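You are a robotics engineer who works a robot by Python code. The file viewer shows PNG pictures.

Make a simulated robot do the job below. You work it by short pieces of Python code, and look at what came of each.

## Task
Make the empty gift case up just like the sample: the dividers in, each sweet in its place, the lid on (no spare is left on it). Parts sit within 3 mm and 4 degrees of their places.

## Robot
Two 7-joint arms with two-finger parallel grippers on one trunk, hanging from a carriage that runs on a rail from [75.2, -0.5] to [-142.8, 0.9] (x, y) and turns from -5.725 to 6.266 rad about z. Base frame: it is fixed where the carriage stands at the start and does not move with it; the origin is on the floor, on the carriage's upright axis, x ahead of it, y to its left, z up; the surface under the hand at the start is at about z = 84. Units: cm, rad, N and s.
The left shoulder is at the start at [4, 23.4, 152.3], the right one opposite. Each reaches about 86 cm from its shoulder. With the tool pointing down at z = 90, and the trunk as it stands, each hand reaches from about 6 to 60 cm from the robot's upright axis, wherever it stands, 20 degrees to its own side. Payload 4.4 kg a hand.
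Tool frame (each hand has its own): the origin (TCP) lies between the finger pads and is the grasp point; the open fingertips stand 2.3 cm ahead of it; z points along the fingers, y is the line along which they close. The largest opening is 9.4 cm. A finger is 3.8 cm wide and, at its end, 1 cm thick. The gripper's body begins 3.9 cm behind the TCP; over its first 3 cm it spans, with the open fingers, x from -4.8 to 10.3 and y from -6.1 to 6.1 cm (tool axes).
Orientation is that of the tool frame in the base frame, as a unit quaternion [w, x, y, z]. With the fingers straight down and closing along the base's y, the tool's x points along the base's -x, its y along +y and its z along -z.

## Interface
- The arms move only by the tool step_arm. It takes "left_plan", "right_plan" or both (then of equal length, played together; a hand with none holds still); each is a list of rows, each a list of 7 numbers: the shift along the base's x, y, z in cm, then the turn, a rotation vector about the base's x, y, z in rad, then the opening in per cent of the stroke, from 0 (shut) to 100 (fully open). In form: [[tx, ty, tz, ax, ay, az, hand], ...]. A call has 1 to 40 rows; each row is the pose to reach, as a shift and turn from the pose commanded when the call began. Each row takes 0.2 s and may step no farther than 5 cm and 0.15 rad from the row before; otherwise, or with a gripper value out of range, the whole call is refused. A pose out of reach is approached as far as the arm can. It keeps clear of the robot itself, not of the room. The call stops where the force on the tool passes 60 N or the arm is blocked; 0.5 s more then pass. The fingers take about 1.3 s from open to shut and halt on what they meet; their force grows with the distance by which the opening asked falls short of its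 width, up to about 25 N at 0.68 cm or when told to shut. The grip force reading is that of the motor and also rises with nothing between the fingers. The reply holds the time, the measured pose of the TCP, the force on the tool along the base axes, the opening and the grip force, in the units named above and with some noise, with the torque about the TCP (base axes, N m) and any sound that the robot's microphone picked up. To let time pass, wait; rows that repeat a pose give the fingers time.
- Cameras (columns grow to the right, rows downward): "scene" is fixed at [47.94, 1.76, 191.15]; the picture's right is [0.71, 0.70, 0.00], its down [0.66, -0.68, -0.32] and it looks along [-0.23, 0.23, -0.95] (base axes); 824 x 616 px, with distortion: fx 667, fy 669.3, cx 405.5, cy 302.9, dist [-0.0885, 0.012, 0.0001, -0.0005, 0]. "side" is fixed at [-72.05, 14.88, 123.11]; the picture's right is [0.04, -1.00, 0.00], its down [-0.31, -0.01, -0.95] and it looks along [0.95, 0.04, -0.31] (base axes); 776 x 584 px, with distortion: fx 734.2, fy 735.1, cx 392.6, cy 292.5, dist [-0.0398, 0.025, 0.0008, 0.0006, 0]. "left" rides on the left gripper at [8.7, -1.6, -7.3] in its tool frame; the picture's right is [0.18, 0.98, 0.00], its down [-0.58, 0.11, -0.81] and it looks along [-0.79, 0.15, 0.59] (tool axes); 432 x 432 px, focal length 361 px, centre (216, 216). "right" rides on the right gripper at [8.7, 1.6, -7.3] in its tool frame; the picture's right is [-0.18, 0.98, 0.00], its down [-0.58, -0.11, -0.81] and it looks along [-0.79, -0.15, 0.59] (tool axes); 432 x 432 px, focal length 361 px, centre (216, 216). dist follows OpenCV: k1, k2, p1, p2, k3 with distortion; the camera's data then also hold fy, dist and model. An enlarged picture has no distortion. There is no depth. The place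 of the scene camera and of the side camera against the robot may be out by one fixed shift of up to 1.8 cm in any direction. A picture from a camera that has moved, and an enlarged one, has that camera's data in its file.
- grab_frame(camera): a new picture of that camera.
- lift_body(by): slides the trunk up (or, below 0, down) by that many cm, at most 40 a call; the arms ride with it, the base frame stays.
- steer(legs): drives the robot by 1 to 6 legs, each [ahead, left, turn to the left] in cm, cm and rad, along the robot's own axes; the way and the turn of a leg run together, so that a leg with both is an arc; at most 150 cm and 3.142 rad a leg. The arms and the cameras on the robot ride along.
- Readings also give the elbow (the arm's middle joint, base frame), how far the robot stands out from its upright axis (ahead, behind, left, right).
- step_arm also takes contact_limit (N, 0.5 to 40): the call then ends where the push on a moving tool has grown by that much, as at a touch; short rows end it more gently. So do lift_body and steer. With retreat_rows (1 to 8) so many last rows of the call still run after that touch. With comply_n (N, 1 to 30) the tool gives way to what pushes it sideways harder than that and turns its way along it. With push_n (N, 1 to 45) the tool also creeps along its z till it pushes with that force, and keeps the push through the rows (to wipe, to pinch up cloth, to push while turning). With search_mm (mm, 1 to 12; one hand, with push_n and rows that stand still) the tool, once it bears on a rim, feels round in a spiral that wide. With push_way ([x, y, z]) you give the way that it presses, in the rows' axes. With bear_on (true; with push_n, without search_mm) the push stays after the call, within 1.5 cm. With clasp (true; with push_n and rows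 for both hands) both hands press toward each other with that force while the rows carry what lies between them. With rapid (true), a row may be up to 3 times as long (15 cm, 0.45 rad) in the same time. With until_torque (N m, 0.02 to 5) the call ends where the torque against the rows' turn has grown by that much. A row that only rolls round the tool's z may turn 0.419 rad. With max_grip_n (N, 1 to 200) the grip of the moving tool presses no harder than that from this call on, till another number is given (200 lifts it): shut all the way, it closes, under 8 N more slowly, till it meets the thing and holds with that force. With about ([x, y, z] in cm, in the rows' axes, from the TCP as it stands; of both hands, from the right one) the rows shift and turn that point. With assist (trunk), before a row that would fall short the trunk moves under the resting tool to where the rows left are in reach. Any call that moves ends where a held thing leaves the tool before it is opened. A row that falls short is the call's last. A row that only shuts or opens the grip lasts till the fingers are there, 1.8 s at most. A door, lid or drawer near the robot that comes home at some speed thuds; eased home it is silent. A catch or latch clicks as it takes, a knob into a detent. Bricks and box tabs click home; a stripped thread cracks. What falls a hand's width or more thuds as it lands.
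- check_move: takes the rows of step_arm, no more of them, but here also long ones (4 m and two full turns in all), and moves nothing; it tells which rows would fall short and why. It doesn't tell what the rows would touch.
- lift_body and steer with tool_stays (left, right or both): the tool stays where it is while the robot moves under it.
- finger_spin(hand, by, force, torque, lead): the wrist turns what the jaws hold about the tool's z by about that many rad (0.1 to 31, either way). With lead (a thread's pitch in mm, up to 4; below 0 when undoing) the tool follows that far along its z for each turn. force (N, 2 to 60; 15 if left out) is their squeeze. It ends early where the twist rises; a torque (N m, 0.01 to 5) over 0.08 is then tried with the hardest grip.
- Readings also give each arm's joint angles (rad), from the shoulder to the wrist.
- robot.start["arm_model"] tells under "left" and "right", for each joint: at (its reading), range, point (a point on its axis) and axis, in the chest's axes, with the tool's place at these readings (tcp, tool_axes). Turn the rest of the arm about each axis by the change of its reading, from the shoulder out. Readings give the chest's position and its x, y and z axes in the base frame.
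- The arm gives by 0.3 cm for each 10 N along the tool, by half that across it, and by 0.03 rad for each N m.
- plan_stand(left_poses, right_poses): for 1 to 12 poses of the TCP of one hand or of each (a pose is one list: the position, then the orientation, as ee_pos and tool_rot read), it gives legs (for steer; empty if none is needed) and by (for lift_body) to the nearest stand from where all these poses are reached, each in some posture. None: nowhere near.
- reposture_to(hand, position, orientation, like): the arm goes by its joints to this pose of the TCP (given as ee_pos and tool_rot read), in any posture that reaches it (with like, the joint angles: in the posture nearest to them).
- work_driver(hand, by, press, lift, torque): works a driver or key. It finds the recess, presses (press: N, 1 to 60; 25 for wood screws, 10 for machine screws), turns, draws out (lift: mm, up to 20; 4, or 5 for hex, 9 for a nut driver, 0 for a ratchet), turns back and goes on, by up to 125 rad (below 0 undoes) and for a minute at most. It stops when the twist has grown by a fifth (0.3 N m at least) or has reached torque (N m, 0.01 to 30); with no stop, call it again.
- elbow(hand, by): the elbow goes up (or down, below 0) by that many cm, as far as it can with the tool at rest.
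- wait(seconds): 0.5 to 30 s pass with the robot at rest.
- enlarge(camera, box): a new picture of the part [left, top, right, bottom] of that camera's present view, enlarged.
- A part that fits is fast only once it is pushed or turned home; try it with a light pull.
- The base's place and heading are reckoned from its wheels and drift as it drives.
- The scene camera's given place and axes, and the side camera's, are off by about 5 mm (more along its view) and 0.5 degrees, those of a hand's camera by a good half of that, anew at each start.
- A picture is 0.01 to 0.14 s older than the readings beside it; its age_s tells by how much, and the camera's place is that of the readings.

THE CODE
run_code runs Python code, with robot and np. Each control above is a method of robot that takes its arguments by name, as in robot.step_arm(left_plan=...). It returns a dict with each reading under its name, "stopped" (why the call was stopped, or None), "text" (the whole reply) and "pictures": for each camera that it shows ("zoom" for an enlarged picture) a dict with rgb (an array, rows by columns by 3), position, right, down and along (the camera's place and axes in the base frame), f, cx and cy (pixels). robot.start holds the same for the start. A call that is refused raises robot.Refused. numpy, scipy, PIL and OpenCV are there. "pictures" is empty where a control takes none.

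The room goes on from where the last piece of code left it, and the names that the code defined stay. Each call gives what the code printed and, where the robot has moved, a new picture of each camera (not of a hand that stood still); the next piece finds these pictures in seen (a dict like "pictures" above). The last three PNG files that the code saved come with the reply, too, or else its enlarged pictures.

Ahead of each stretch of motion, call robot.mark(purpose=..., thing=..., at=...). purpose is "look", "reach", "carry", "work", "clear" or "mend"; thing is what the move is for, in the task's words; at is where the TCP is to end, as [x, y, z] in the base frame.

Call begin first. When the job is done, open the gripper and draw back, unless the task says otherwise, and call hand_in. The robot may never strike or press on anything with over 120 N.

Request:
begin()

```text
The code runs in /workdir/runs/start0.
t: 0.0
left_ee_pos: [37.13, 41.79, 107.01]
left_tool_rot: [0.0, 0.0, 1.0, 0.0]
left_wrist_force: [1.1, 0.2, -0.5]
left_moment: [-0.02, 0.01, -0.02]
left_finger_gap: 9.39
left_gripper_force: 0.0
left_joint angles: [-0.073, 0.698, -0.082, 1.826, 0.688, -1.642, 0.227]
left_elbow: [5.15, 47.02, 123.5]
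right_ee_pos: [51.45, 3.18, 110.56]
right_tool_rot: [0.0, 0.0, 1.0, 0.0]
right_wrist_force: [0.2, 0.3, -0.3]
right_moment: [0.04, -0.02, 0.0]
right_finger_gap: 9.39
right_gripper_force: 0.0
right_joint angles: [0.798, 0.063, -1.11, 1.271, 0.723, -1.632, 0.991]
right_elbow: [31.89, -22.85, 127.12]
trunk travel left (down, up): [-66.0, 11.0]
robot x, y, heading: [-0.08, -0.07, -0.0]
stands out: [56.8, 9.4, 55.1, 30.9]
chest position: [0.04, -0.01, 152.35]
chest axes: [[1.0, 0.0, 0.0], [0.0, 1.0, 0.0], [0.0, 0.0, 1.0]]
at 0 s; pictures: scene, right, left, side
```

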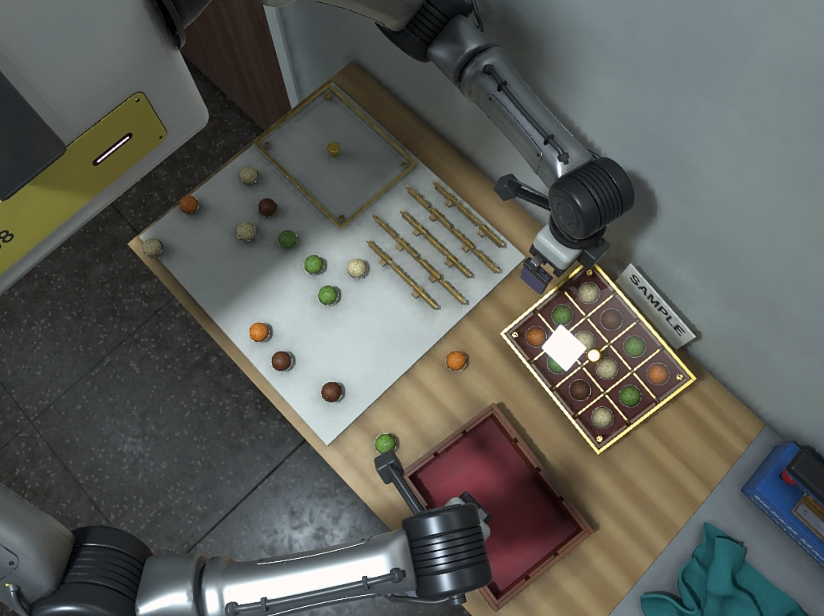

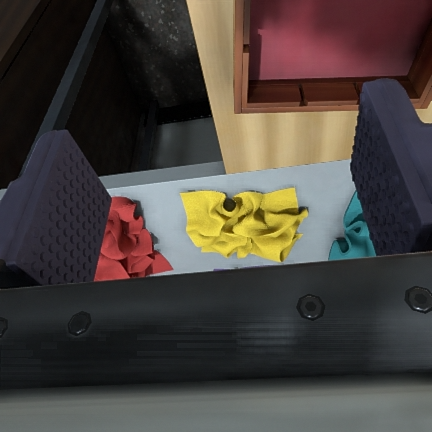

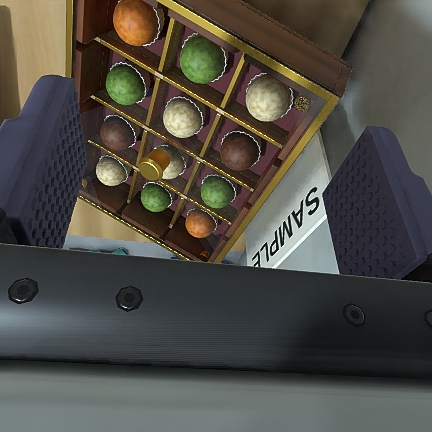

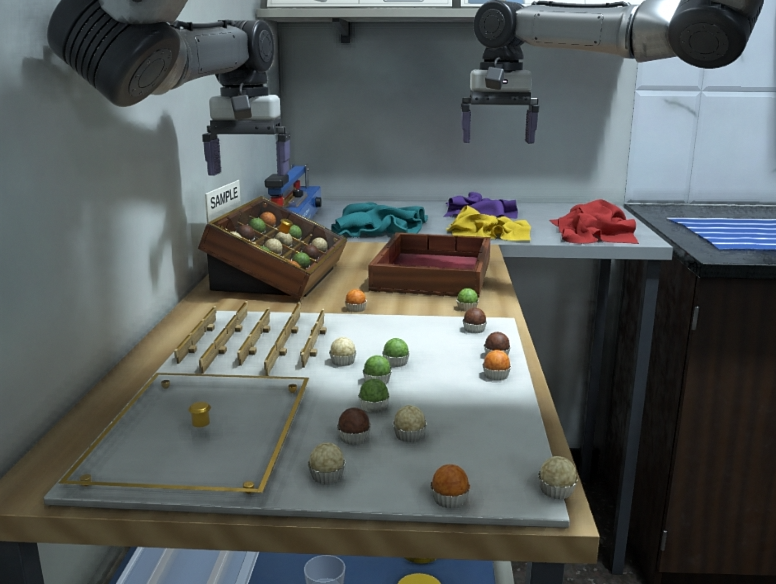

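```python
import numpy as np, cv2
from PIL import Image
print(robot.start.keys())
print(robot.start['arm_model'])
for k,v in robot.start['pictures'].items():
    print(k,{a:(b if a!='rgb' else b.shape) for a,b in v.items()})
Z={}
def zoom(cam,box,name):
    r=robot.enlarge(camera=cam,box=box)
    p=r['pictures']['zoom']
    Z[name]=p
    Image.fromarray(p['rgb']).save(name+'.png')
    print(name,{a:(b if a!='rgb' else b.shape) for a,b in p.items()})
    return p
zoom('scene',[350,160,530,330],'div_scene')
zoom('scene',[490,250,710,470],'sample_scene')
zoom('side',[160,285,340,385],'div_side')
```

```text
dict_keys(['stopped', 'text', 't', 'left_ee_pos', 'left_tool_rot', 'left_wrist_force', 'left_moment', 'left_finger_gap', 'left_gripper_force', 'left_joint angles', 'left_elbow', 'right_ee_pos', 'right_tool_rot', 'right_wrist_force', 'right_moment', 'right_finger_gap', 'right_gripper_force', 'right_joint angles', 'right_elbow', 'trunk travel left (down, up)', 'robot x, y, heading', 'stands out', 'chest position', 'chest axes', 'pictures', 'arm_model'])
{'left': {'at': [-0.07348, 0.69883, -0.08255, 1.82614, 0.68818, -1.64235, 0.22654], 'range': [[-1.15192, 2.96706], [-0.40143, 2.56563], [-2.56563, 2.56563], [0.03491, 2.51327], [-2.86234, 2.86234], [-2.00713, 2.00713], [-3.00197, 3.00197]], 'point': [[4.0, 16.14, 0.0], [4.0, 23.44, 0.0], [3.37, 30.66, -8.58], [4.99, 47.33, -28.99], [15.73, 46.9, -30.66], [37.25, 41.95, -29.09], [37.24, 41.95, -34.59]], 'axis': [[0.0, -1.0, 0.0], [0.9973, 0.0, -0.0734], [0.0562, -0.6433, 0.7636], [-0.1293, -0.763, -0.6333], [-0.9721, 0.2236, -0.071], [-0.2242, -0.9746, 0.0002], [0.0006, 0.0001, 1.0]], 'slides': [False, False, False, False, False, False, False], 'tcp': [37.24, 41.95, -45.29], 'tool_axes': [[-1.0, -0.0005, 0.0006], [-0.0005,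 1.0, -0.0001], [-0.0006, -0.0001, -1.0]]}, 'right': {'at': [0.79831, 0.06283, -1.1102, 1.27095, 0.72326, -1.63153, 0.99205], 'range': [[-1.15192, 2.96706], [-0.40143, 2.56563], [-2.56563, 2.56563], [0.03491, 2.51327], [-2.86234, 2.86234], [-2.00713, 2.00713], [-3.00197, 3.00197]], 'point': [[4.0, -16.14, 0.0], [4.0, -23.43, 0.0], [12.03, -24.14, -7.82], [31.86, -22.99, -25.21], [39.36, -15.3, -26.92], [51.45, 3.19, -25.57], [51.45, 3.19, -31.07]], 'axis': [[0.0, -1.0, 0.0], [-0.698, 0.0, -0.7161], [0.7147, -0.0628, -0.6966], [0.6052, -0.4436, 0.661], [0.546, 0.8356, 0.0608], [0.8371, -0.5471, 0.0004], [0.0004, -0.0002, -1.0]], 'slides': [False, False, False, False, False, False, False], 'tcp': [51.45, 3.19, -41.77], 'tool_axes': [[-1.0, 0.0, -0.0004], [0.0, 1.0, -0.0002], [0.0004, -0.0002, -1.0]]}}
scene {'position': array([ 47.94,   1.76, 191.15]), 'right': array([0.7145, 0.6996, 0.    ]), 'down': array([ 0.6621, -0.6762, -0.3232]), 'along': array([-0.2261,  0.2309, -0.9463]), 'f': 667.0, 'cx': 405.5, 'cy': 302.9, 'fy': 669.3, 'dist': array([-0.0885,  0.012 ,  0.0001, -0.0005,  0.    ]), 'model': 'radial', 'age_s': 0.092, 'rgb': (616, 824, 3)}
right {'position': array([ 42.83,   4.86, 117.79]), 'right': array([ 0.1833,  0.9831, -0.    ]), 'down': array([ 0.5811, -0.1084,  0.8066]), 'along': array([ 0.7929, -0.1478, -0.5911]), 'f': 361.3, 'cx': 216.0, 'cy': 216.0, 'age_s': 0.042, 'rgb': (432, 432, 3)}
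left {'position': array([ 28.58,  40.32, 114.22]), 'right': array([-1.833e-01,  9.830e-01,  5.000e-04]), 'down': array([0.5829, 0.1083, 0.8053]), 'along': array([ 0.7916,  0.1479, -0.5929]), 'f': 361.3, 'cx': 216.0, 'cy': 216.0, 'age_s': 0.05, 'rgb': (432, 432, 3)}
side {'position': array([-72.05,  14.88, 123.11]), 'right': array([ 0.0437, -0.999 ,  0.    ]), 'down': array([-0.3061, -0.0134, -0.9519]), 'along': array([ 0.951 ,  0.0416, -0.3064]), 'f': 734.2, 'cx': 392.6, 'cy': 292.5, 'fy': 735.1, 'dist': array([-0.0398,  0.025 ,  0.0008,  0.0006,  0.    ]), 'model': 'radial', 'age_s': 0.097, 'rgb': (584, 776, 3)}
div_scene {'position': array([ 47.94,   1.76, 191.15]), 'right': array([0.7145, 0.6996, 0.    ]), 'down': array([ 0.6621, -0.6762, -0.3232]), 'along': array([-0.2261,  0.2309, -0.9463]), 'f': 2397.7, 'cx': 286.6, 'cy': 515.7, 'age_s': 0.092, 'rgb': (613, 824, 3)}
sample_scene {'position': array([ 47.94,   1.76, 191.15]), 'right': array([0.7145, 0.6996, 0.    ]), 'down': array([ 0.6621, -0.6762, -0.3232]), 'along': array([-0.2261,  0.2309, -0.9463]), 'f': 1821.6, 'cx': -130.2, 'cy': 146.7, 'age_s': 0.092, 'rgb': (613, 824, 3)}
div_side {'position': array([-72.05,  14.88, 123.11]), 'right': array([ 0.0437, -0.999 ,  0.    ]), 'down': array([-0.3061, -0.0134, -0.9519]), 'along': array([ 0.951 ,  0.0416, -0.3064]), 'f': 3146.1, 'cx': 1001.3, 'cy': 109.3, 'age_s': 0.097, 'rgb': (584, 776, 3)}
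at 0 s; pictures: div_scene.png, sample_scene.png, div_side.png
```

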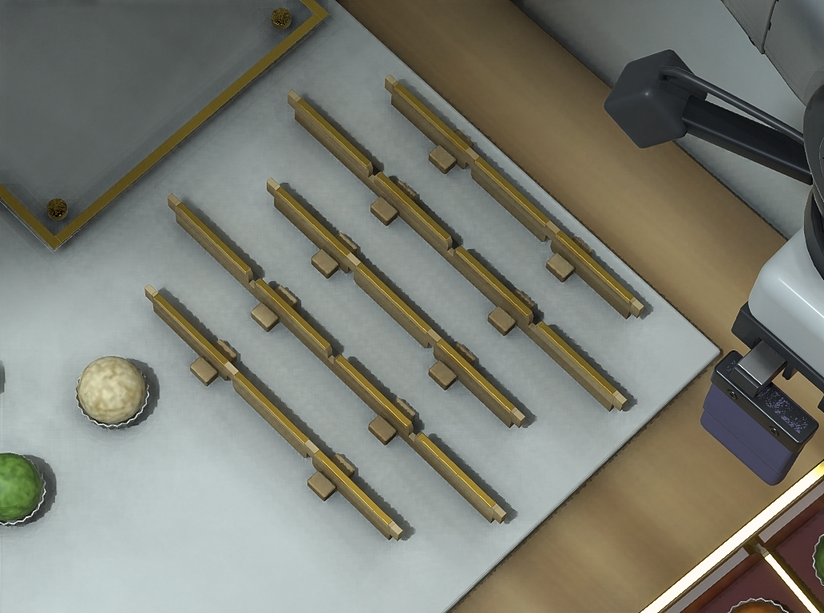

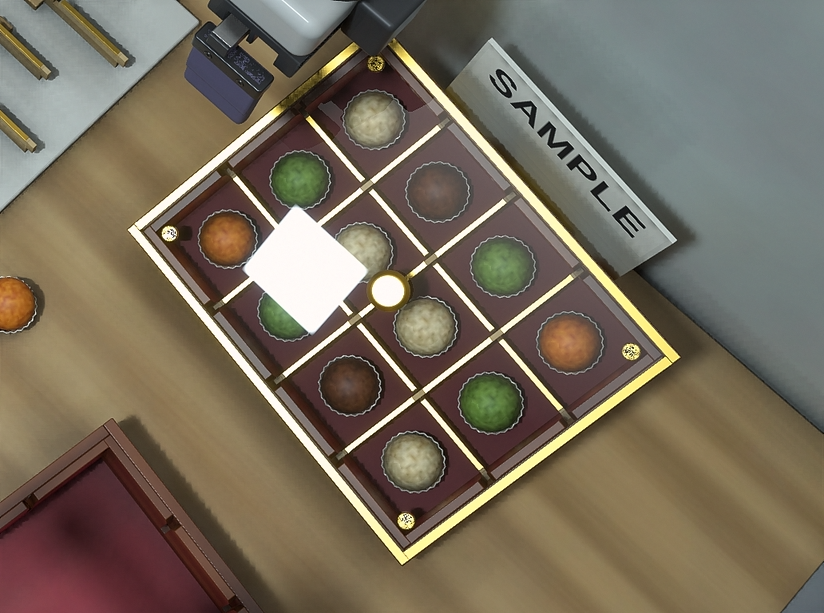

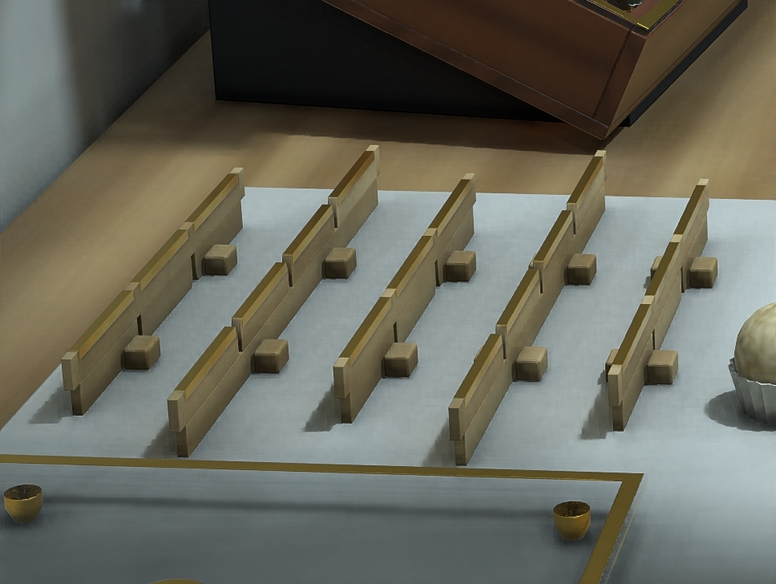

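```python
zoom('scene',[390,390,610,616],'case_scene')
zoom('side',[355,220,505,310],'case_side')
zoom('scene',[245,75,425,235],'lid_scene')
```

```text
case_scene {'position': array([ 47.94,   1.76, 191.15]), 'right': array([0.7145, 0.6996, 0.    ]), 'down': array([ 0.6621, -0.6762, -0.3232]), 'along': array([-0.2261,  0.2309, -0.9463]), 'f': 1746.8, 'cx': 156.8, 'cy': -227.8, 'age_s': 0.092, 'rgb': (613, 824, 3)}
case_side {'position': array([-72.05,  14.88, 123.11]), 'right': array([ 0.0437, -0.999 ,  0.    ]), 'down': array([-0.3061, -0.0134, -0.9519]), 'along': array([ 0.951 ,  0.0416, -0.3064]), 'f': 3794.4, 'cx': 194.5, 'cy': 434.1, 'age_s': 0.097, 'rgb': (584, 776, 3)}
lid_scene {'position': array([ 47.94,   1.76, 191.15]), 'right': array([0.7145, 0.6996, 0.    ]), 'down': array([ 0.6621, -0.6762, -0.3232]), 'along': array([-0.2261,  0.2309, -0.9463]), 'f': 2509.8, 'cx': 681.4, 'cy': 867.9, 'age_s': 0.092, 'rgb': (613, 824, 3)}
at 0 s; pictures: case_scene.png, case_side.png, lid_scene.png
```

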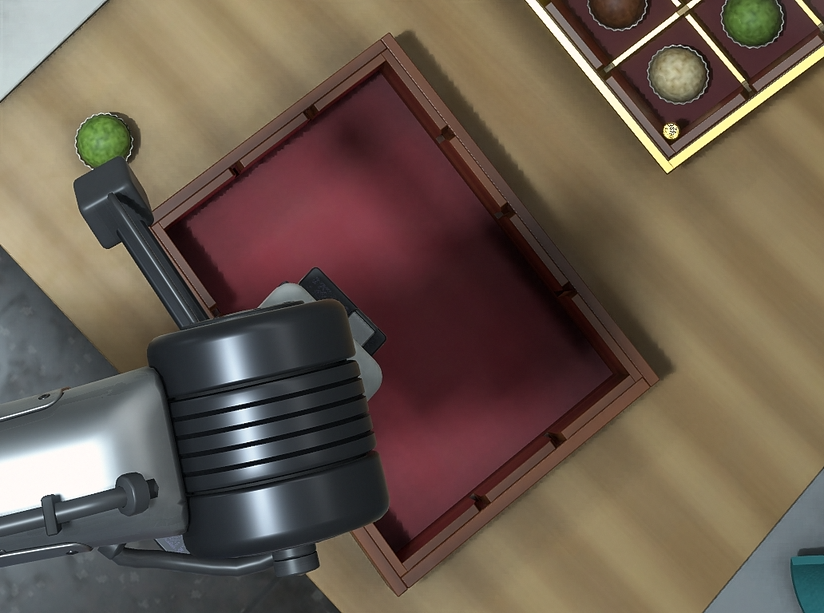

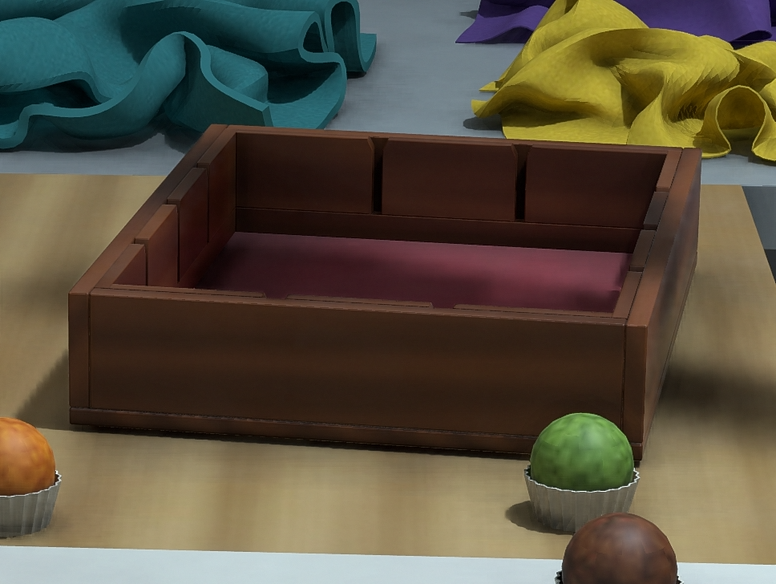

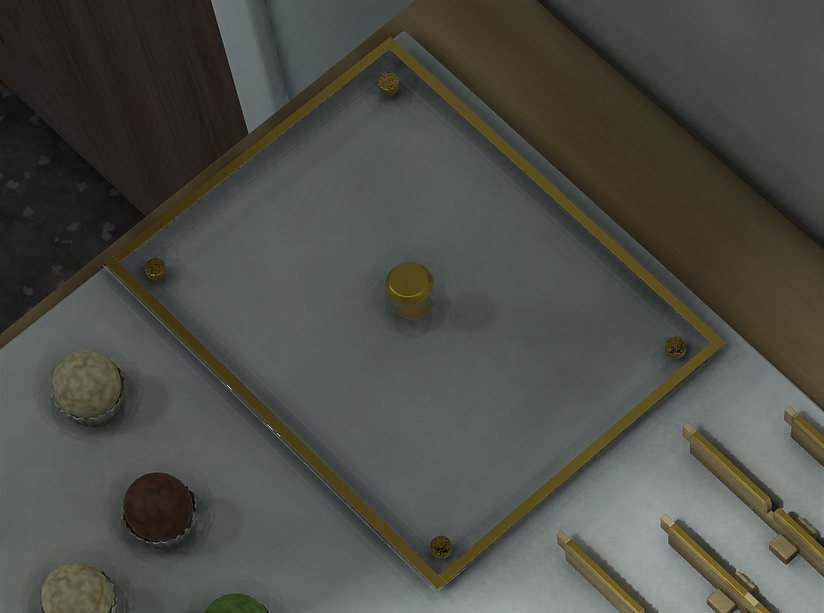

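```python
zoom('side',[190,180,360,310],'sample_side')
zoom('side',[40,350,330,520],'lid_side')
zoom('side',[300,280,600,520],'sweets_side')
```

```text
sample_side {'position': array([-72.05,  14.88, 123.11]), 'right': array([ 0.0437, -0.999 ,  0.    ]), 'down': array([-0.3061, -0.0134, -0.9519]), 'along': array([ 0.951 ,  0.0416, -0.3064]), 'f': 3286.4, 'cx': 916.4, 'cy': 505.3, 'age_s': 0.097, 'rgb': (584, 776, 3)}
lid_side {'position': array([-72.05,  14.88, 123.11]), 'right': array([ 0.0437, -0.999 ,  0.    ]), 'down': array([-0.3061, -0.0134, -0.9519]), 'along': array([ 0.951 ,  0.0416, -0.3064]), 'f': 1938.3, 'cx': 941.2, 'cy': -87.0, 'age_s': 0.097, 'rgb': (584, 776, 3)}
sweets_side {'position': array([-72.05,  14.88, 123.11]), 'right': array([ 0.0437, -0.999 ,  0.    ]), 'down': array([-0.3061, -0.0134, -0.9519]), 'along': array([ 0.951 ,  0.0416, -0.3064]), 'f': 1778.6, 'cx': 248.0, 'cy': 30.4, 'age_s': 0.097, 'rgb': (584, 776, 3)}
at 0 s; pictures: sample_side.png, lid_side.png, sweets_side.png
```

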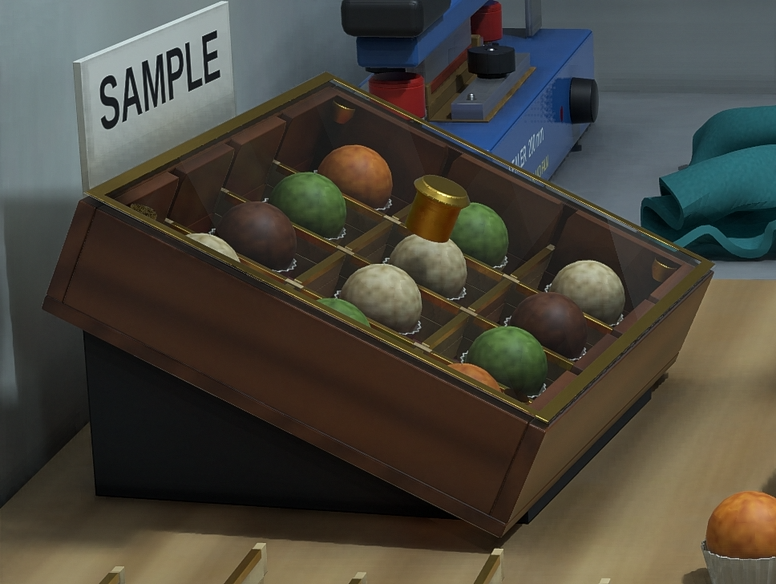

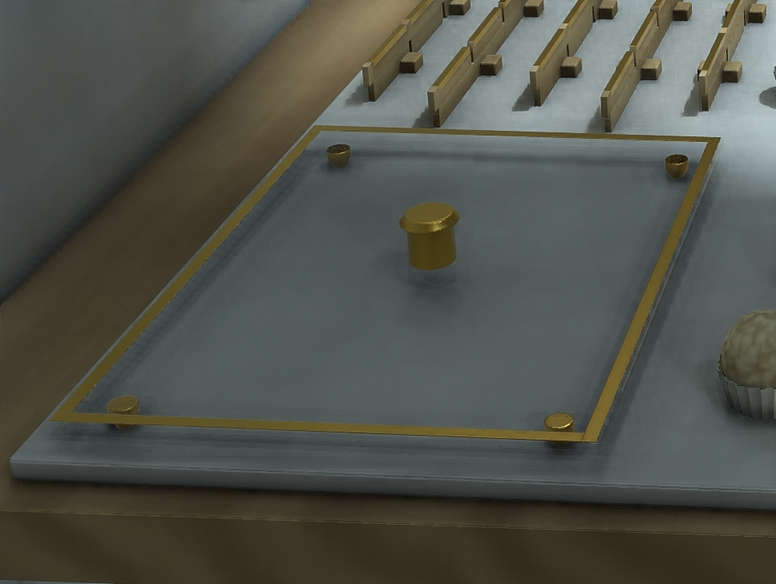

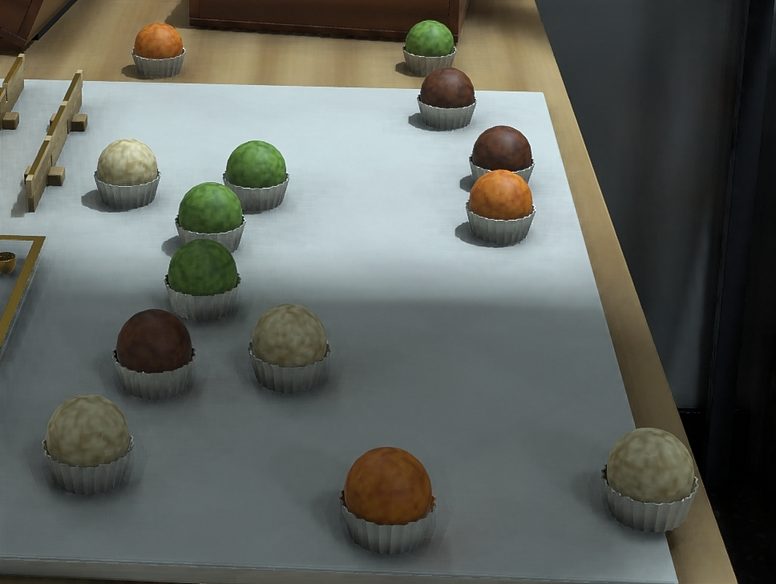

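```python
from scipy.spatial.transform import Rotation as Rot
from scipy.optimize import least_squares
np.set_printoptions(precision=3,suppress=True,linewidth=160)
S0=robot.start['pictures']
def camR(p):
    R=np.array([p['right'],p['down'],p['along']],float)
    U,_,Vt=np.linalg.svd(R); return U@Vt
def Kd(p):
    K=np.array([[p['f'],0,p['cx']],[0,p.get('fy',p['f']),p['cy']],[0,0,1]],float)
    d=np.array(p.get('dist',np.zeros(5)),float)
    return K,d
def proj(p,X):
    X=np.atleast_2d(np.array(X,float)); K,d=Kd(p)
    Xc=(X-p['position'])@camR(p).T
    uv,_=cv2.projectPoints(Xc,np.zeros(3),np.zeros(3),K,d)
    return uv.reshape(-1,2)
def ray(p,uv):
    K,d=Kd(p)
    n=cv2.undistortPoints(np.array(uv,float).reshape(-1,1,2),K,d).reshape(-1,2)[0]
    v=camR(p).T@np.array([n[0],n[1],1]); return np.array(p['position'],float),v/np.linalg.norm(v)
def onz(p,uv,z):
    o,v=ray(p,uv); return o+v*(z-o[2])/v[2]
def tri(obs):
    A=np.zeros((3,3));b=np.zeros(3);rs=[ray(p,uv) for p,uv in obs]
    for o,v in rs:
        M=np.eye(3)-np.outer(v,v);A+=M;b+=M@o
    X=np.linalg.solve(A,b)
    return X,[float(np.linalg.norm(np.cross(X-o,v))) for o,v in rs]
sw={'w1':((153,247),(558,471)),'w2':((248,175),(326,459)),'w3':((246,231),(410,419)),'w4':((357,268),(343,348)),
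'o1':((188,204),(450,480)),'o2':((259,331),(496,361)),'o3':((456,360),(356,297)),
'b1':((267,206),(354,421)),'b2':((281,360),(497,342)),'b3':((331,391),(475,317)),
'g1':((288,239),(374,391)),'g2':((314,263),(377,367)),'g3':((328,294),(396,349)),'g4':((385,442),(468,297))}
for k,(a,b) in sw.items(): print(k,*tri([(S0['scene'],a),(S0['side'],b)]))
print('case')
for a,b in [((389,33),(69,293)),((660,380),(211,124)),((401,597),(702,149))]:
    print(*tri([(Z['case_scene'],a),(Z['case_side'],b)]))
print('lid')
for a,b in [((392,37),(52,418)),((724,344),(315,125)),((440,588),(720,138)),((106,264),(597,441)),((409,279),(430,211))]:
    print(*tri([(Z['lid_scene'],a),(Z['lid_side'],b)]))
print('div')
for a,b in [((389,77),(68,355)),((638,305),(238,170)),((292,93),(174,395)),((621,398),(373,147)),((271,182),(340,361)),((519,415),(470,176)),((171,197),(456,402)),((500,511),(601,152)),((149,288),(616,367)),((396,529),(705,181))]:
    print(*tri([(Z['div_scene'],a),(Z['div_side'],b)]))
```

```text
w1 [-14.507   3.36   88.179] [0.6372238196500973, 0.6372238196500983]
w2 [-13.051  24.008  88.083] [0.4377291203096961, 0.4377291203096943]
w3 [-5.099 16.564 88.174] [0.526231937958544, 0.5262319379585476]
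w4 [13.366 25.219 88.257] [0.36442826217062285, 0.3644282621706218]
o1 [-16.339  12.852  88.218] [0.5196963440644864, 0.5196963440644867]
o2 [ 9.779  6.474 88.314] [0.4427369035727224, 0.4427369035727231]
o3 [35.689 25.528 87.645] [0.2637878044353796, 0.2637878044353855]
b1 [-5.954 22.183 88.294] [0.5312521374957988, 0.5312521374958008]
b2 [15.886  5.776 88.344] [0.41850517369843415, 0.41850517369843426]
b3 [25.178  7.963 88.376] [0.3821761759291781, 0.38217617592917935]
g1 [ 1.213 20.61  88.215] [0.4877183886803444, 0.48771838868033723]
g2 [ 7.596 20.693 88.287] [0.49355634356295747, 0.4935563435629536]
g3 [13.227 18.622 88.293] [0.4432193687914168, 0.44321936879141405]
g4 [36.666  8.326 87.551] [0.4120683583446087, 0.41206835834460587]
case
[44.669 24.19  90.234] [0.18780040193536018, 0.18780040193535272]
[67.94  20.455 90.342] [0.07702442704722619, 0.07702442704722458]
[65.027  2.388 90.264] [0.24020294505097267, 0.24020294505096523]
lid
[-17.015  47.45   87.45 ] [0.4944525551297113, 0.49445255512970515]
[ 6.511 46.714 87.522] [0.29318737107882054, 0.2931873710788123]
[ 6.018 28.522 87.475] [0.44669490396806755, 0.44669490396805556]
[-17.545  29.058  87.39 ] [0.5438800101707287, 0.5438800101707225]
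[-5.513 37.905 89.504] [0.4531701116925562, 0.45317011169254917]
div
[11.38  45.923 88.478] [0.31096759314853184, 0.3109675931485298]
[27.902 45.452 88.461] [0.23899302228089828, 0.23899302228087346]
[ 8.635 42.016 88.46 ] [0.33051144110547426, 0.3305114411054897]
[30.442 41.415 88.487] [0.23548513532181956, 0.235485135321837]
[11.233 37.928 88.481] [0.3177723354503624, 0.3177723354503731]
[27.652 37.487 88.451] [0.274524270433574, 0.27452427043357563]
[ 8.403 34.003 88.488] [0.36294034568313294, 0.36294034568313893]
[30.192 33.445 88.503] [0.26924323054674043, 0.2692432305467247]
[11.015 29.942 88.528] [0.3806866862081886, 0.3806866862081897]
[27.411 29.502 88.469] [0.30551800379557037, 0.30551800379557253]
at 0 s; pictures: none, as the robot has not moved
```

```python
zoom('side',[185,85,315,185],'lg_side')
zoom('side',[435,55,565,155],'rg_side')
zoom('scene',[485,165,635,305],'lg_scene')
for h in ['left','right']:
    P=np.array(robot.start[h+'_ee_pos'])
    pts=[P+[dx,dy,-2.3] for dx in(-1.9,1.9) for dy in (-4.7,4.7)]
    print(h,proj(Z[h[0]+'g_side'],pts), proj(Z['lg_scene'],pts))
```

```text
lg_side {'position': array([-72.05,  14.88, 123.11]), 'right': array([ 0.044, -0.999,  0.   ]), 'down': array([-0.306, -0.013, -0.952]), 'along': array([ 0.951,  0.042, -0.306]), 'f': 4235.0, 'cx': 1215.1, 'cy': 1203.8, 'age_s': 0.097, 'rgb': (584, 776, 3)}
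rg_side {'position': array([-72.05,  14.88, 123.11]), 'right': array([ 0.044, -0.999,  0.   ]), 'down': array([-0.306, -0.013, -0.952]), 'along': array([ 0.951,  0.042, -0.306]), 'f': 4235.0, 'cx': -234.6, 'cy': 1377.1, 'age_s': 0.097, 'rgb': (584, 776, 3)}
lg_scene {'position': array([ 47.94,   1.76, 191.15]), 'right': array([0.715, 0.7  , 0.   ]), 'down': array([ 0.662, -0.676, -0.323]), 'along': array([-0.226,  0.231, -0.946]), 'f': 2889.0, 'cx': -265.1, 'cy': 604.1, 'age_s': 0.092, 'rgb': (613, 824, 3)}
left [[532.551 594.541]
 [170.047 591.834]
 [560.804 570.259]
 [209.837 567.723]] [[221.511 468.158]
 [410.377 277.982]
 [311.342 545.915]
 [499.861 352.21 ]]
right [[534.327 566.778]
 [200.118 564.973]
 [517.471 550.552]
 [193.093 548.851]] [[-307.843 1727.726]
 [ -67.664 1466.041]
 [-205.734 1835.412]
 [  34.25  1567.896]]
at 0 s; pictures: lg_side.png, rg_side.png, lg_scene.png
```

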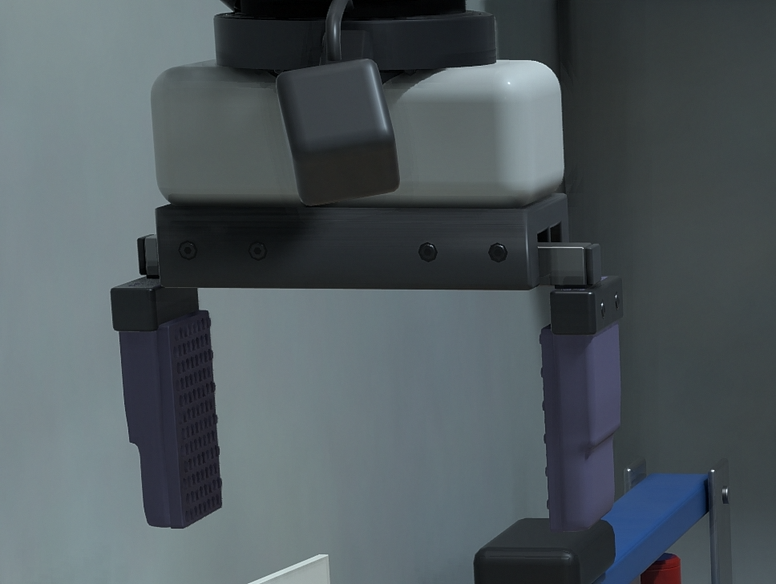

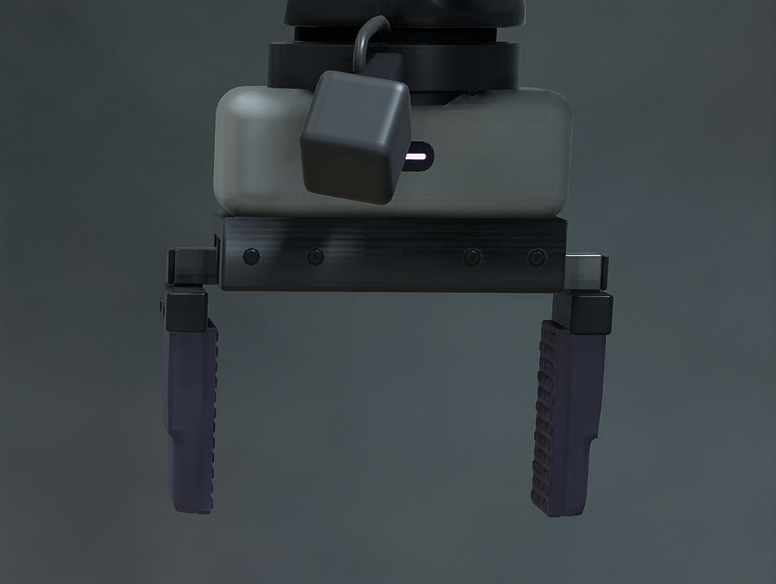

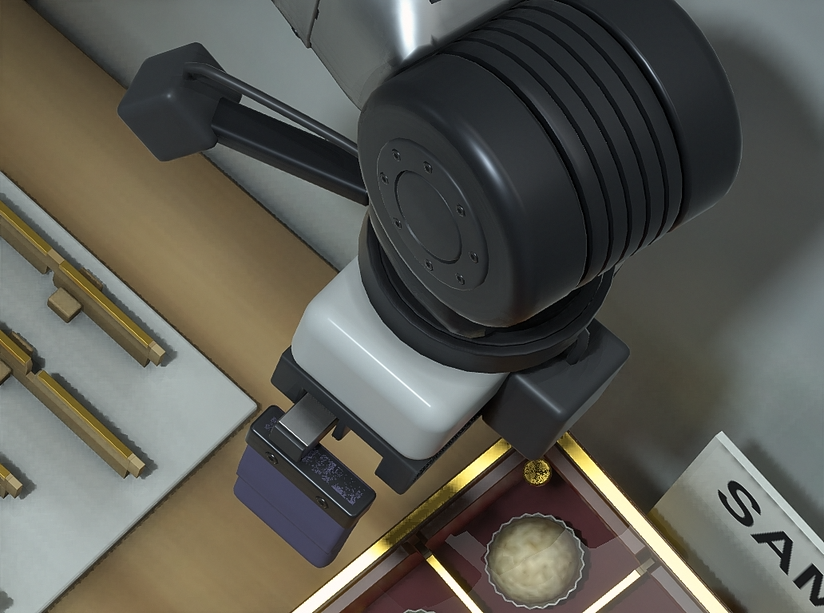

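```python
L0=np.array(robot.start['left_ee_pos']);R0=np.array(robot.start['right_ee_pos'])
def chk(hand,wps,P0):
    rows=[list(np.array(w[:3])-P0)+[0,0,np.radians(w[3]),50] for w in wps]
    r=robot.check_move(**{hand+'_plan':[[float(x) for x in q] for q in rows]})
    return r
r=chk('left',[(19,41,97,0),(19,41,87,0),(19,41,97,0),(55,15,97,-9),(55,15,87,-9)],L0)
print(r)
for t in [(-14.5,3.4),(-13,24),(-5,16.5),(1,20),(10,6),(-5.5,38),(63,6),(63,17)]:
    r=chk('left',[(t[0],t[1],97,0),(t[0],t[1],88,0)],L0)
    print(t,r['text'])
```

```text
{'stopped': None, 'text': 'left hand would fall short: row 5 (row 5: the arm is stretched; short by 1.4 cm and 0.0 rad; the last pose is in reach with the trunk moved by -10.0 cm; with assist the robot looks for a place from which the rows are in reach)', 'left hand would fall short': 'row 5 (row 5: the arm is stretched; short by 1.4 cm and 0.0 rad; the last pose is in reach with the trunk moved by -10.0 cm; with assist the robot looks for a place from which the rows are in reach)', 'pictures': {}}
(-14.5, 3.4) every row is in reach
(-13, 24) every row is in reach
(-5, 16.5) every row is in reach
(1, 20) every row is in reach
(10, 6) every row is in reach
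(-5.5, 38) every row is in reach
(63, 6) left hand would fall short: row 1, 2 (row 1: the arm would meet the other arm; short by 4.6 cm and 0.0 rad; the last pose is in reach with the trunk moved by -15.0 cm; with assist the robot looks for a place from which the rows are in reach)
(63, 17) left hand would fall short: row 1, 2 (row 1: the arm is stretched; short by 1.1 cm and 0.0 rad; the last pose is in reach with the trunk moved by -25.0 cm; with assist the robot looks for a place from which the rows are in reach)
at 0 s; pictures: scene, side
```

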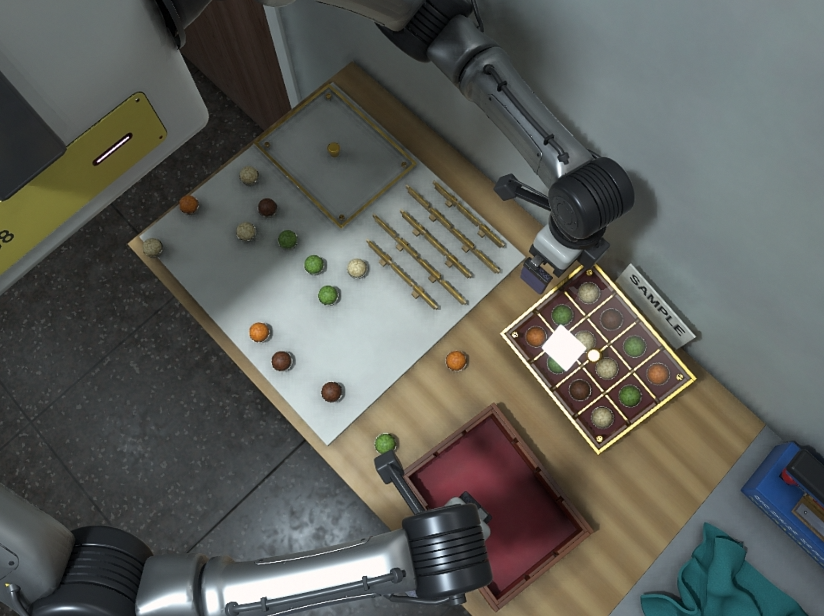

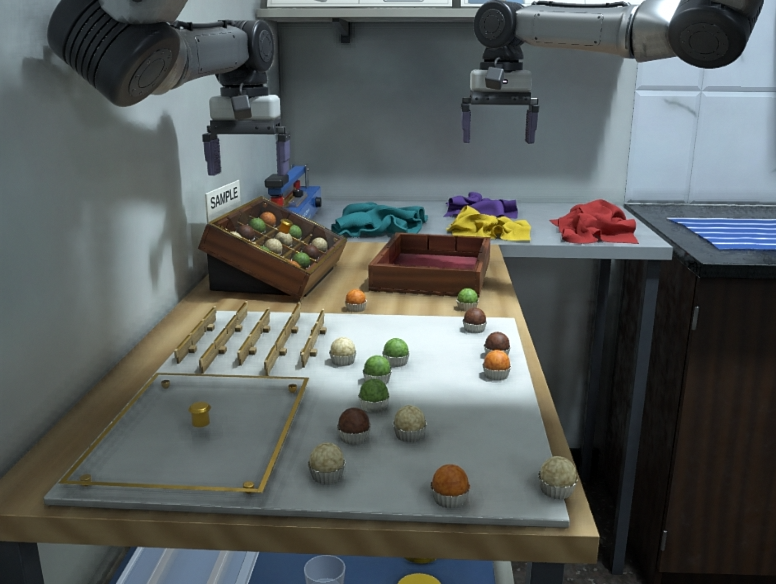

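```python
for uv in [(357,62),(480,172),(700,365),(765,420),(128,243),(300,440),(470,612),(328,444),(524,259)]:
    print(uv,onz(S0['scene'],uv,85.7))
for uv in [(0,478),(100,381),(200,283),(598,540),(515,290)]:
    print(uv,onz(S0['side'],uv,85.7))
zoom('left',[0,0,432,432],'L0_full')
zoom('right',[200,0,432,130],'R0_case')
zoom('left',[60,0,360,270],'L0_sample')
```

```text
(357, 62) [-18.217  55.95   85.7  ]
(480, 172) [14.973 54.592 85.7  ]
(700, 365) [64.996 53.772 85.7  ]
(765, 420) [78.388 53.998 85.7  ]
(128, 243) [-19.712   1.387  85.7  ]
(300, 440) [26.77  -0.287 85.7  ]
(470, 612) [62.954 -0.022 85.7  ]
(328, 444) [30.353  2.382 85.7  ]
(524, 259) [31.719 47.374 85.7  ]
(0, 478) [-14.184  54.31   85.7  ]
(100, 381) [ 7.488 53.996 85.7  ]
(200, 283) [48.    53.648 85.7  ]
(598, 540) [-20.892   0.362  85.7  ]
(515, 290) [46.342 -0.551 85.7  ]
L0_full {'position': array([ 28.58,  40.32, 114.22]), 'right': array([-0.183,  0.983,  0.001]), 'down': array([0.583, 0.108, 0.805]), 'along': array([ 0.792,  0.148, -0.593]), 'f': 361.3, 'cx': 216.0, 'cy': 216.0, 'age_s': 0.05, 'rgb': (432, 432, 3)}
R0_case {'position': array([ 42.83,   4.86, 117.79]), 'right': array([ 0.183,  0.983, -0.   ]), 'down': array([ 0.581, -0.108,  0.807]), 'along': array([ 0.793, -0.148, -0.591]), 'f': 672.8, 'cx': 29.8, 'cy': 402.2, 'age_s': 0.042, 'rgb': (432, 432, 3)}
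L0_sample {'position': array([ 28.58,  40.32, 114.22]), 'right': array([-0.183,  0.983,  0.001]), 'down': array([0.583, 0.108, 0.805]), 'along': array([ 0.792,  0.148, -0.593]), 'f': 520.3, 'cx': 224.6, 'cy': 311.0, 'age_s': 0.05, 'rgb': (432, 432, 3)}
at 0 s; pictures: L0_full.png, R0_case.png, L0_sample.png
```

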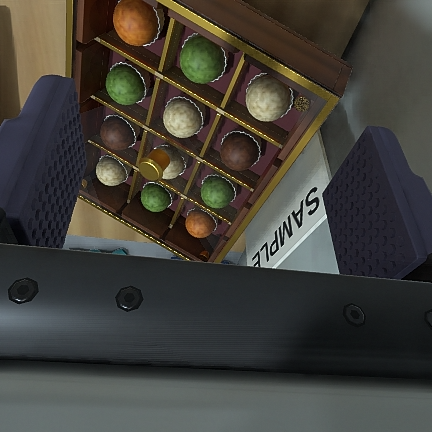

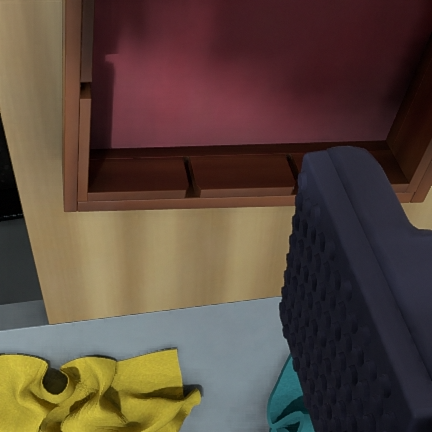

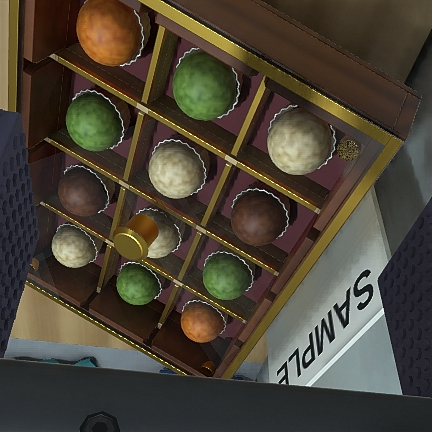

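```python
zoom('side',[150,60,450,300],'wall_side')
zoom('scene',[130,0,480,260],'wall_scene')
zoom('scene',[560,260,824,520],'wall_scene2')
```

```text
wall_side {'position': array([-72.05,  14.88, 123.11]), 'right': array([ 0.044, -0.999,  0.   ]), 'down': array([-0.306, -0.013, -0.952]), 'along': array([ 0.951,  0.042, -0.306]), 'f': 1771.9, 'cx': 613.7, 'cy': 565.3, 'age_s': 0.097, 'rgb': (584, 776, 3)}
wall_scene {'position': array([ 47.94,   1.76, 191.15]), 'right': array([0.715, 0.7  , 0.   ]), 'down': array([ 0.662, -0.676, -0.323]), 'along': array([-0.226,  0.231, -0.946]), 'f': 1518.3, 'cx': 649.6, 'cy': 710.7, 'age_s': 0.092, 'rgb': (613, 824, 3)}
wall_scene2 {'position': array([ 47.94,   1.76, 191.15]), 'right': array([0.715, 0.7  , 0.   ]), 'down': array([ 0.662, -0.676, -0.323]), 'along': array([-0.226,  0.231, -0.946]), 'f': 1509.1, 'cx': -187.0, 'cy': 100.4, 'age_s': 0.092, 'rgb': (613, 824, 3)}
at 0 s; pictures: wall_side.png, wall_scene.png, wall_scene2.png
```

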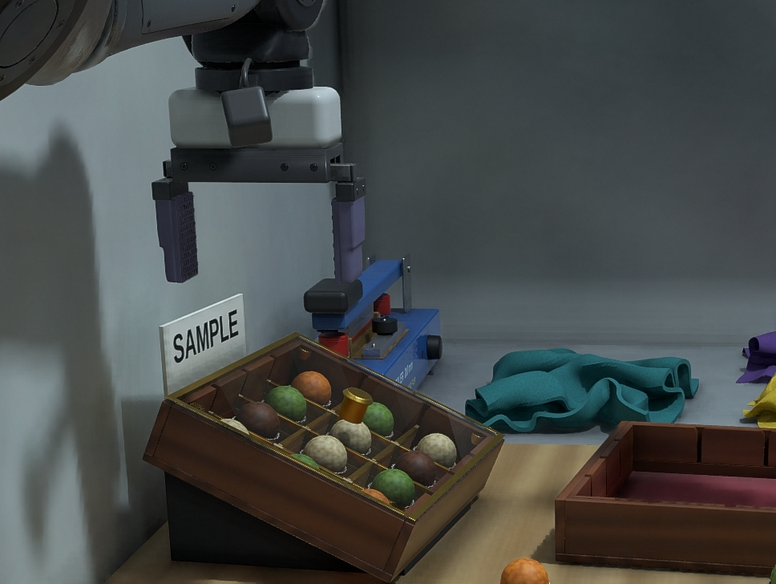

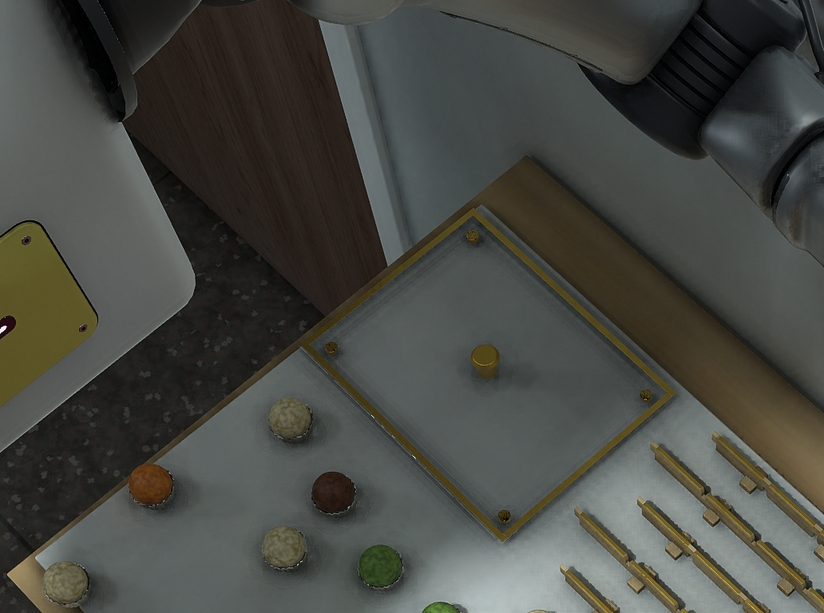

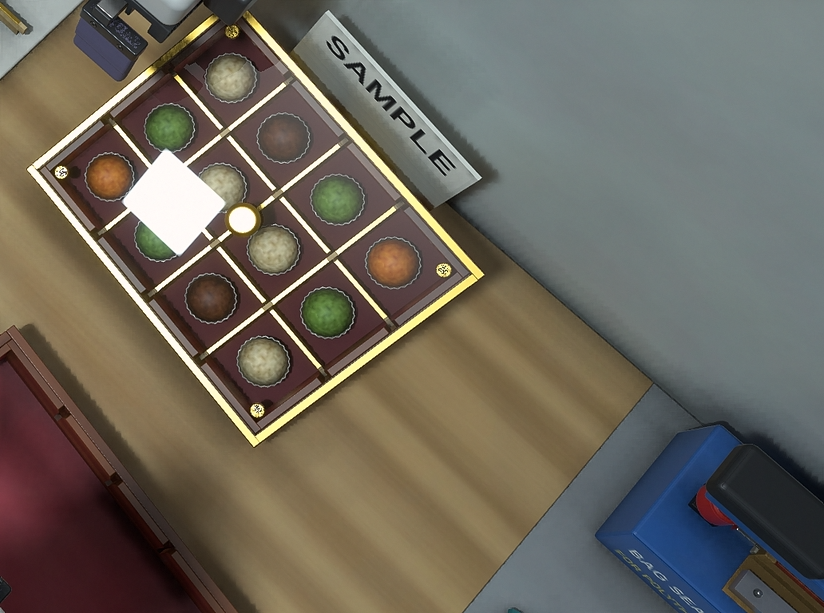

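```python
for uv in [(140,143),(322,312)]:
    print('door foot',onz(Z['wall_scene'],uv,2.5),onz(Z['wall_scene'],uv,1.7))
print(onz(Z['wall_side'],(450,338),85.7),onz(Z['wall_side'],(776,343),85.7))
o,v=ray(Z['wall_side'],(343,100))
for x in (125,130,135,140): print(o+v*(x-o[0])/v[0])
AM=robot.start['arm_model']
def fk(hand,q,chest=np.zeros(3),Rc=np.eye(3)):
    m=AM[hand];R=np.eye(3);t=np.zeros(3);pts=[]
    for i in range(7):
        a=np.array(m['axis'][i]);a=a/np.linalg.norm(a);p=np.array(m['point'][i])
        pts.append(R@p+t)
        Ri=Rot.from_rotvec(a*(q[i]-m['at'][i])).as_matrix()
        t=R@(p-Ri@p)+t;R=R@Ri
    tcp=R@np.array(m['tcp'])+t;Rt=R@np.array(m['tool_axes']).T
    return Rc@tcp+chest,Rc@Rt,np.array(pts)@Rc.T+chest
RD=np.diag([-1.,1,-1])
def Ryaw(deg): return Rot.from_euler('z',deg,degrees=True).as_matrix()@RD
def ik(hand,P,Rt,q0,chest,Rc=np.eye(3),elb=None,w=0.02):
    rg=np.array(AM[hand]['range'])
    def f(q):
        p,R,pts=fk(hand,q,chest,Rc)
        r=list(p-P)+list(30*Rot.from_matrix(R@Rt.T).as_rotvec())+list(w*(q-q0))
        if elb is not None: r.append(elb(pts[3]))
        return np.array(r)
    s=least_squares(f,np.clip(q0,rg[:,0]+.03,rg[:,1]-.03),bounds=(rg[:,0]+.02,rg[:,1]-.02))
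    p,R,pts=fk(hand,s.x,chest,Rc)
    return s.x,np.linalg.norm(p-P),pts
qL0=np.array(robot.start['left_joint angles'])
pts=fk('left',qL0)[2];print(pts,np.linalg.norm(pts[3]-pts[1]),np.linalg.norm(pts[5]-pts[3]))
for cz in (152,145,138):
  print('chest',cz)
  for P in [(19,41,88),(19,45.5,88),(-5.5,38,88),(-14.5,3.4,88),(-13,24,88),(1,20,88),(55,13,88),(63,6,88),(64,17,88)]:
    q,e,pts=ik('left',np.array(P),Ryaw(0),qL0,np.array([0,0,cz]))
    print(P,q.round(2),round(e,2),pts[3].round(1))
```

```text
door foot [-115.111   58.646    2.5  ] [-115.803   58.887    1.7  ]
door foot [-73.408  58.154   2.5  ] [-73.923  58.393   1.7  ]
[128.153  42.41   85.7  ] [126.714   5.23   85.7  ]
[125.     52.906 112.259]
[130.     53.871 111.984]
[135.     54.836 111.708]
[140.     55.801 111.433]
[[  4.     16.14    0.   ]
 [  4.     23.44    0.   ]
 [  3.374  30.653  -8.586]
 [  5.003  47.307 -29.008]
 [ 15.744  46.882 -30.67 ]
 [ 37.266  41.946 -29.081]
 [ 37.262  41.942 -34.581]] 37.578348539255295 32.70568759842524
chest 152
(19, 41, 88) [-0.48  0.57 -0.12  1.61  0.5  -1.06  0.14] 0.0 [ -8.   43.3 122.5]
(19, 45.5, 88) [-0.48  0.61 -0.06  1.54  0.59 -1.03  0.04] 0.0 [ -7.5  44.8 123.3]
(-5.5, 38, 88) [-1.02  0.43 -0.02  1.71  0.33 -0.67  0.12] 0.0 [-23.4  39.1 131.6]
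(-14.5, 3.4, 88) [-0.86  0.14 -0.83  1.53 -0.67 -0.92  1.14] 0.0 [-22.9  26.3 125.9]
(-13, 24, 88) [-1.12  0.15 -0.14  1.71 -0.1  -0.59  0.28] 0.0 [-28.   28.6 132.9]
(1, 20, 88) [-0.82  0.29 -0.39  1.82 -0.11 -0.97  0.53] 0.0 [-20.4  33.1 125.1]
(55, 13, 88) [ 0.76 -0.09 -0.78  0.18  0.58 -0.9   0.27] 0.34 [ 31.1  17.9 126.6]
(63, 6, 88) [ 0.87 -0.14 -1.42  0.18  1.16 -0.85  0.41] 6.57 [ 32.2  15.1 128.6]
(64, 17, 88) [ 0.85 -0.01 -1.16  0.18  1.02 -0.86  0.22] 5.77 [ 33.   20.3 128.4]
chest 145
(19, 41, 88) [-0.59  0.62 -0.01  1.87  0.53 -1.22  0.19] 0.0 [-10.4  45.1 117.9]
(19, 45.5, 88) [-0.6   0.65  0.07  1.79  0.62 -1.19  0.09] 0.0 [-10.3  46.3 118.8]
(-5.5, 38, 88) [-1.13  0.86 -0.3   1.96  0.07 -0.67  0.85] 0.0 [-17.5  51.2 131.6]
(-14.5, 3.4, 88) [-0.94  0.22 -0.91  1.78 -0.68 -1.09  1.12] 0.0 [-24.7  29.2 121.5]
(-13, 24, 88) [-1.13  0.57 -0.53  1.97 -0.36 -0.81  0.98] 0.0 [-24.1  42.4 128.8]
(1, 20, 88) [-0.91  0.36 -0.4   2.08 -0.12 -1.12  0.57] 0.0 [-22.3  35.5 121.1]
(55, 13, 88) [ 0.54  0.03 -0.48  0.87  0.27 -1.35  0.35] 0.0 [ 25.5  23.  114.2]
(63, 6, 88) [ 0.93 -0.16 -1.18  0.18  0.95 -0.99  0.38] 2.97 [ 33.9  14.6 124.1]
(64, 17, 88) [ 0.93 -0.01 -1.11  0.18  0.99 -0.99  0.21] 2.15 [ 34.9  20.1 123.8]
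chest 138
(19, 41, 88) [-0.67  0.64  0.12  2.08  0.58 -1.39  0.21] 0.0 [-12.2  46.  112.7]
(19, 45.5, 88) [-0.69  0.65  0.23  2.01  0.66 -1.36  0.1 ] 0.0 [-12.4  46.6 113.4]
(-5.5, 38, 88) [-1.13  1.24 -0.57  2.19 -0.22 -0.77  1.45] 0.0 [ -7.3  58.3 129.8]
(-14.5, 3.4, 88) [-1.    0.28 -1.    1.99 -0.72 -1.25  1.12] 0.0 [-25.9  31.4 116.6]
(-13, 24, 88) [-1.13  0.8  -0.73  2.19 -0.47 -1.    1.25] 0.0 [-19.9  48.9 124.2]
(1, 20, 88) [-1.    0.42 -0.41  2.32 -0.14 -1.27  0.61] 0.0 [-23.6  37.6 116.7]
(55, 13, 88) [ 0.51  0.08 -0.49  1.16  0.29 -1.59  0.4 ] 0.0 [ 24.7  25.  106.7]
(63, 6, 88) [ 0.93 -0.19 -0.47  0.28  0.29 -1.21  0.34] 0.0 [ 34.9  14.8 118.5]
(64, 17, 88) [ 0.83  0.01 -0.44  0.54  0.34 -1.33  0.21] 0.0 [ 33.6  22.6 114.8]
at 0 s; pictures: none, as the robot has not moved
```

```python
for uv in [(207,118),(183,50),(0,292),(100,205)]:
    o,v=ray(S0['scene'],uv)
    print(uv,[ (o+v*(x-o[0])/v[0]).round(1) for x in (7,9.4,11)])
qR0=np.array(robot.start['right_joint angles'])
def Rz(d): return Rot.from_euler('z',d,degrees=True).as_matrix()
T={'dL1':(19.5,41.5,86.5),'dS1':(19.5,45.5,86.5),'lid':(-5.5,38,89),'w1':(-14.5,3.4,88),'w2':(-13,24,88),'w3':(-5,16.5,88),'o2':(10,6.5,88),'c00':(46,9,88),'c03':(62,6.5,88),'c23':(64,17,88)}
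def emu(x0,hd,dz,yaw):
    out=[]
    for k,P in T.items():
        Pr=Rz(-hd)@(np.array(P)-[x0,0,0])-[0,0,dz]
        mid=np.array([25,-10,Pr[2]+10])
        rows=[list(mid-R0)+[0,0,np.radians(yaw-hd),50],list(Pr+[0,0,10]-R0)+[0,0,np.radians(yaw-hd),50],list(Pr-R0)+[0,0,np.radians(yaw-hd),50]]
        t=robot.check_move(right_plan=[[float(a) for a in r] for r in rows])['text']
        if 'every' not in t: out.append((k,t[28:130]))
    return out
for st in [(-10,90,-5,90),(-5,90,-5,90),(0,90,0,90),(-8,70,-10,90),(-5,80,-5,90)]:
    print(st);[print('   ',o) for o in emu(*st)]
```

```text
(207, 118) [array([  7. ,  15.4, 135.3]), array([  9.4,  14.6, 138.6]), array([ 11. ,  14.1, 140.8])]
(183, 50) [array([  7. ,  16.1, 144.8]), array([  9.4,  15.2, 147.5]), array([ 11. ,  14.7, 149.3])]
(0, 292) [array([  7., -10., 135.]), array([  9.4,  -9.3, 138.3]), array([ 11. ,  -8.9, 140.5])]
(100, 205) [array([  7. ,   2.1, 135.3]), array([  9.4,   2. , 138.6]), array([ 11. ,   2. , 140.8])]
(-10, 90, -5, 90)
(-5, 90, -5, 90)
(0, 90, 0, 90)
(-8, 70, -10, 90)
(-5, 80, -5, 90)
at 0 s; pictures: scene, side
```

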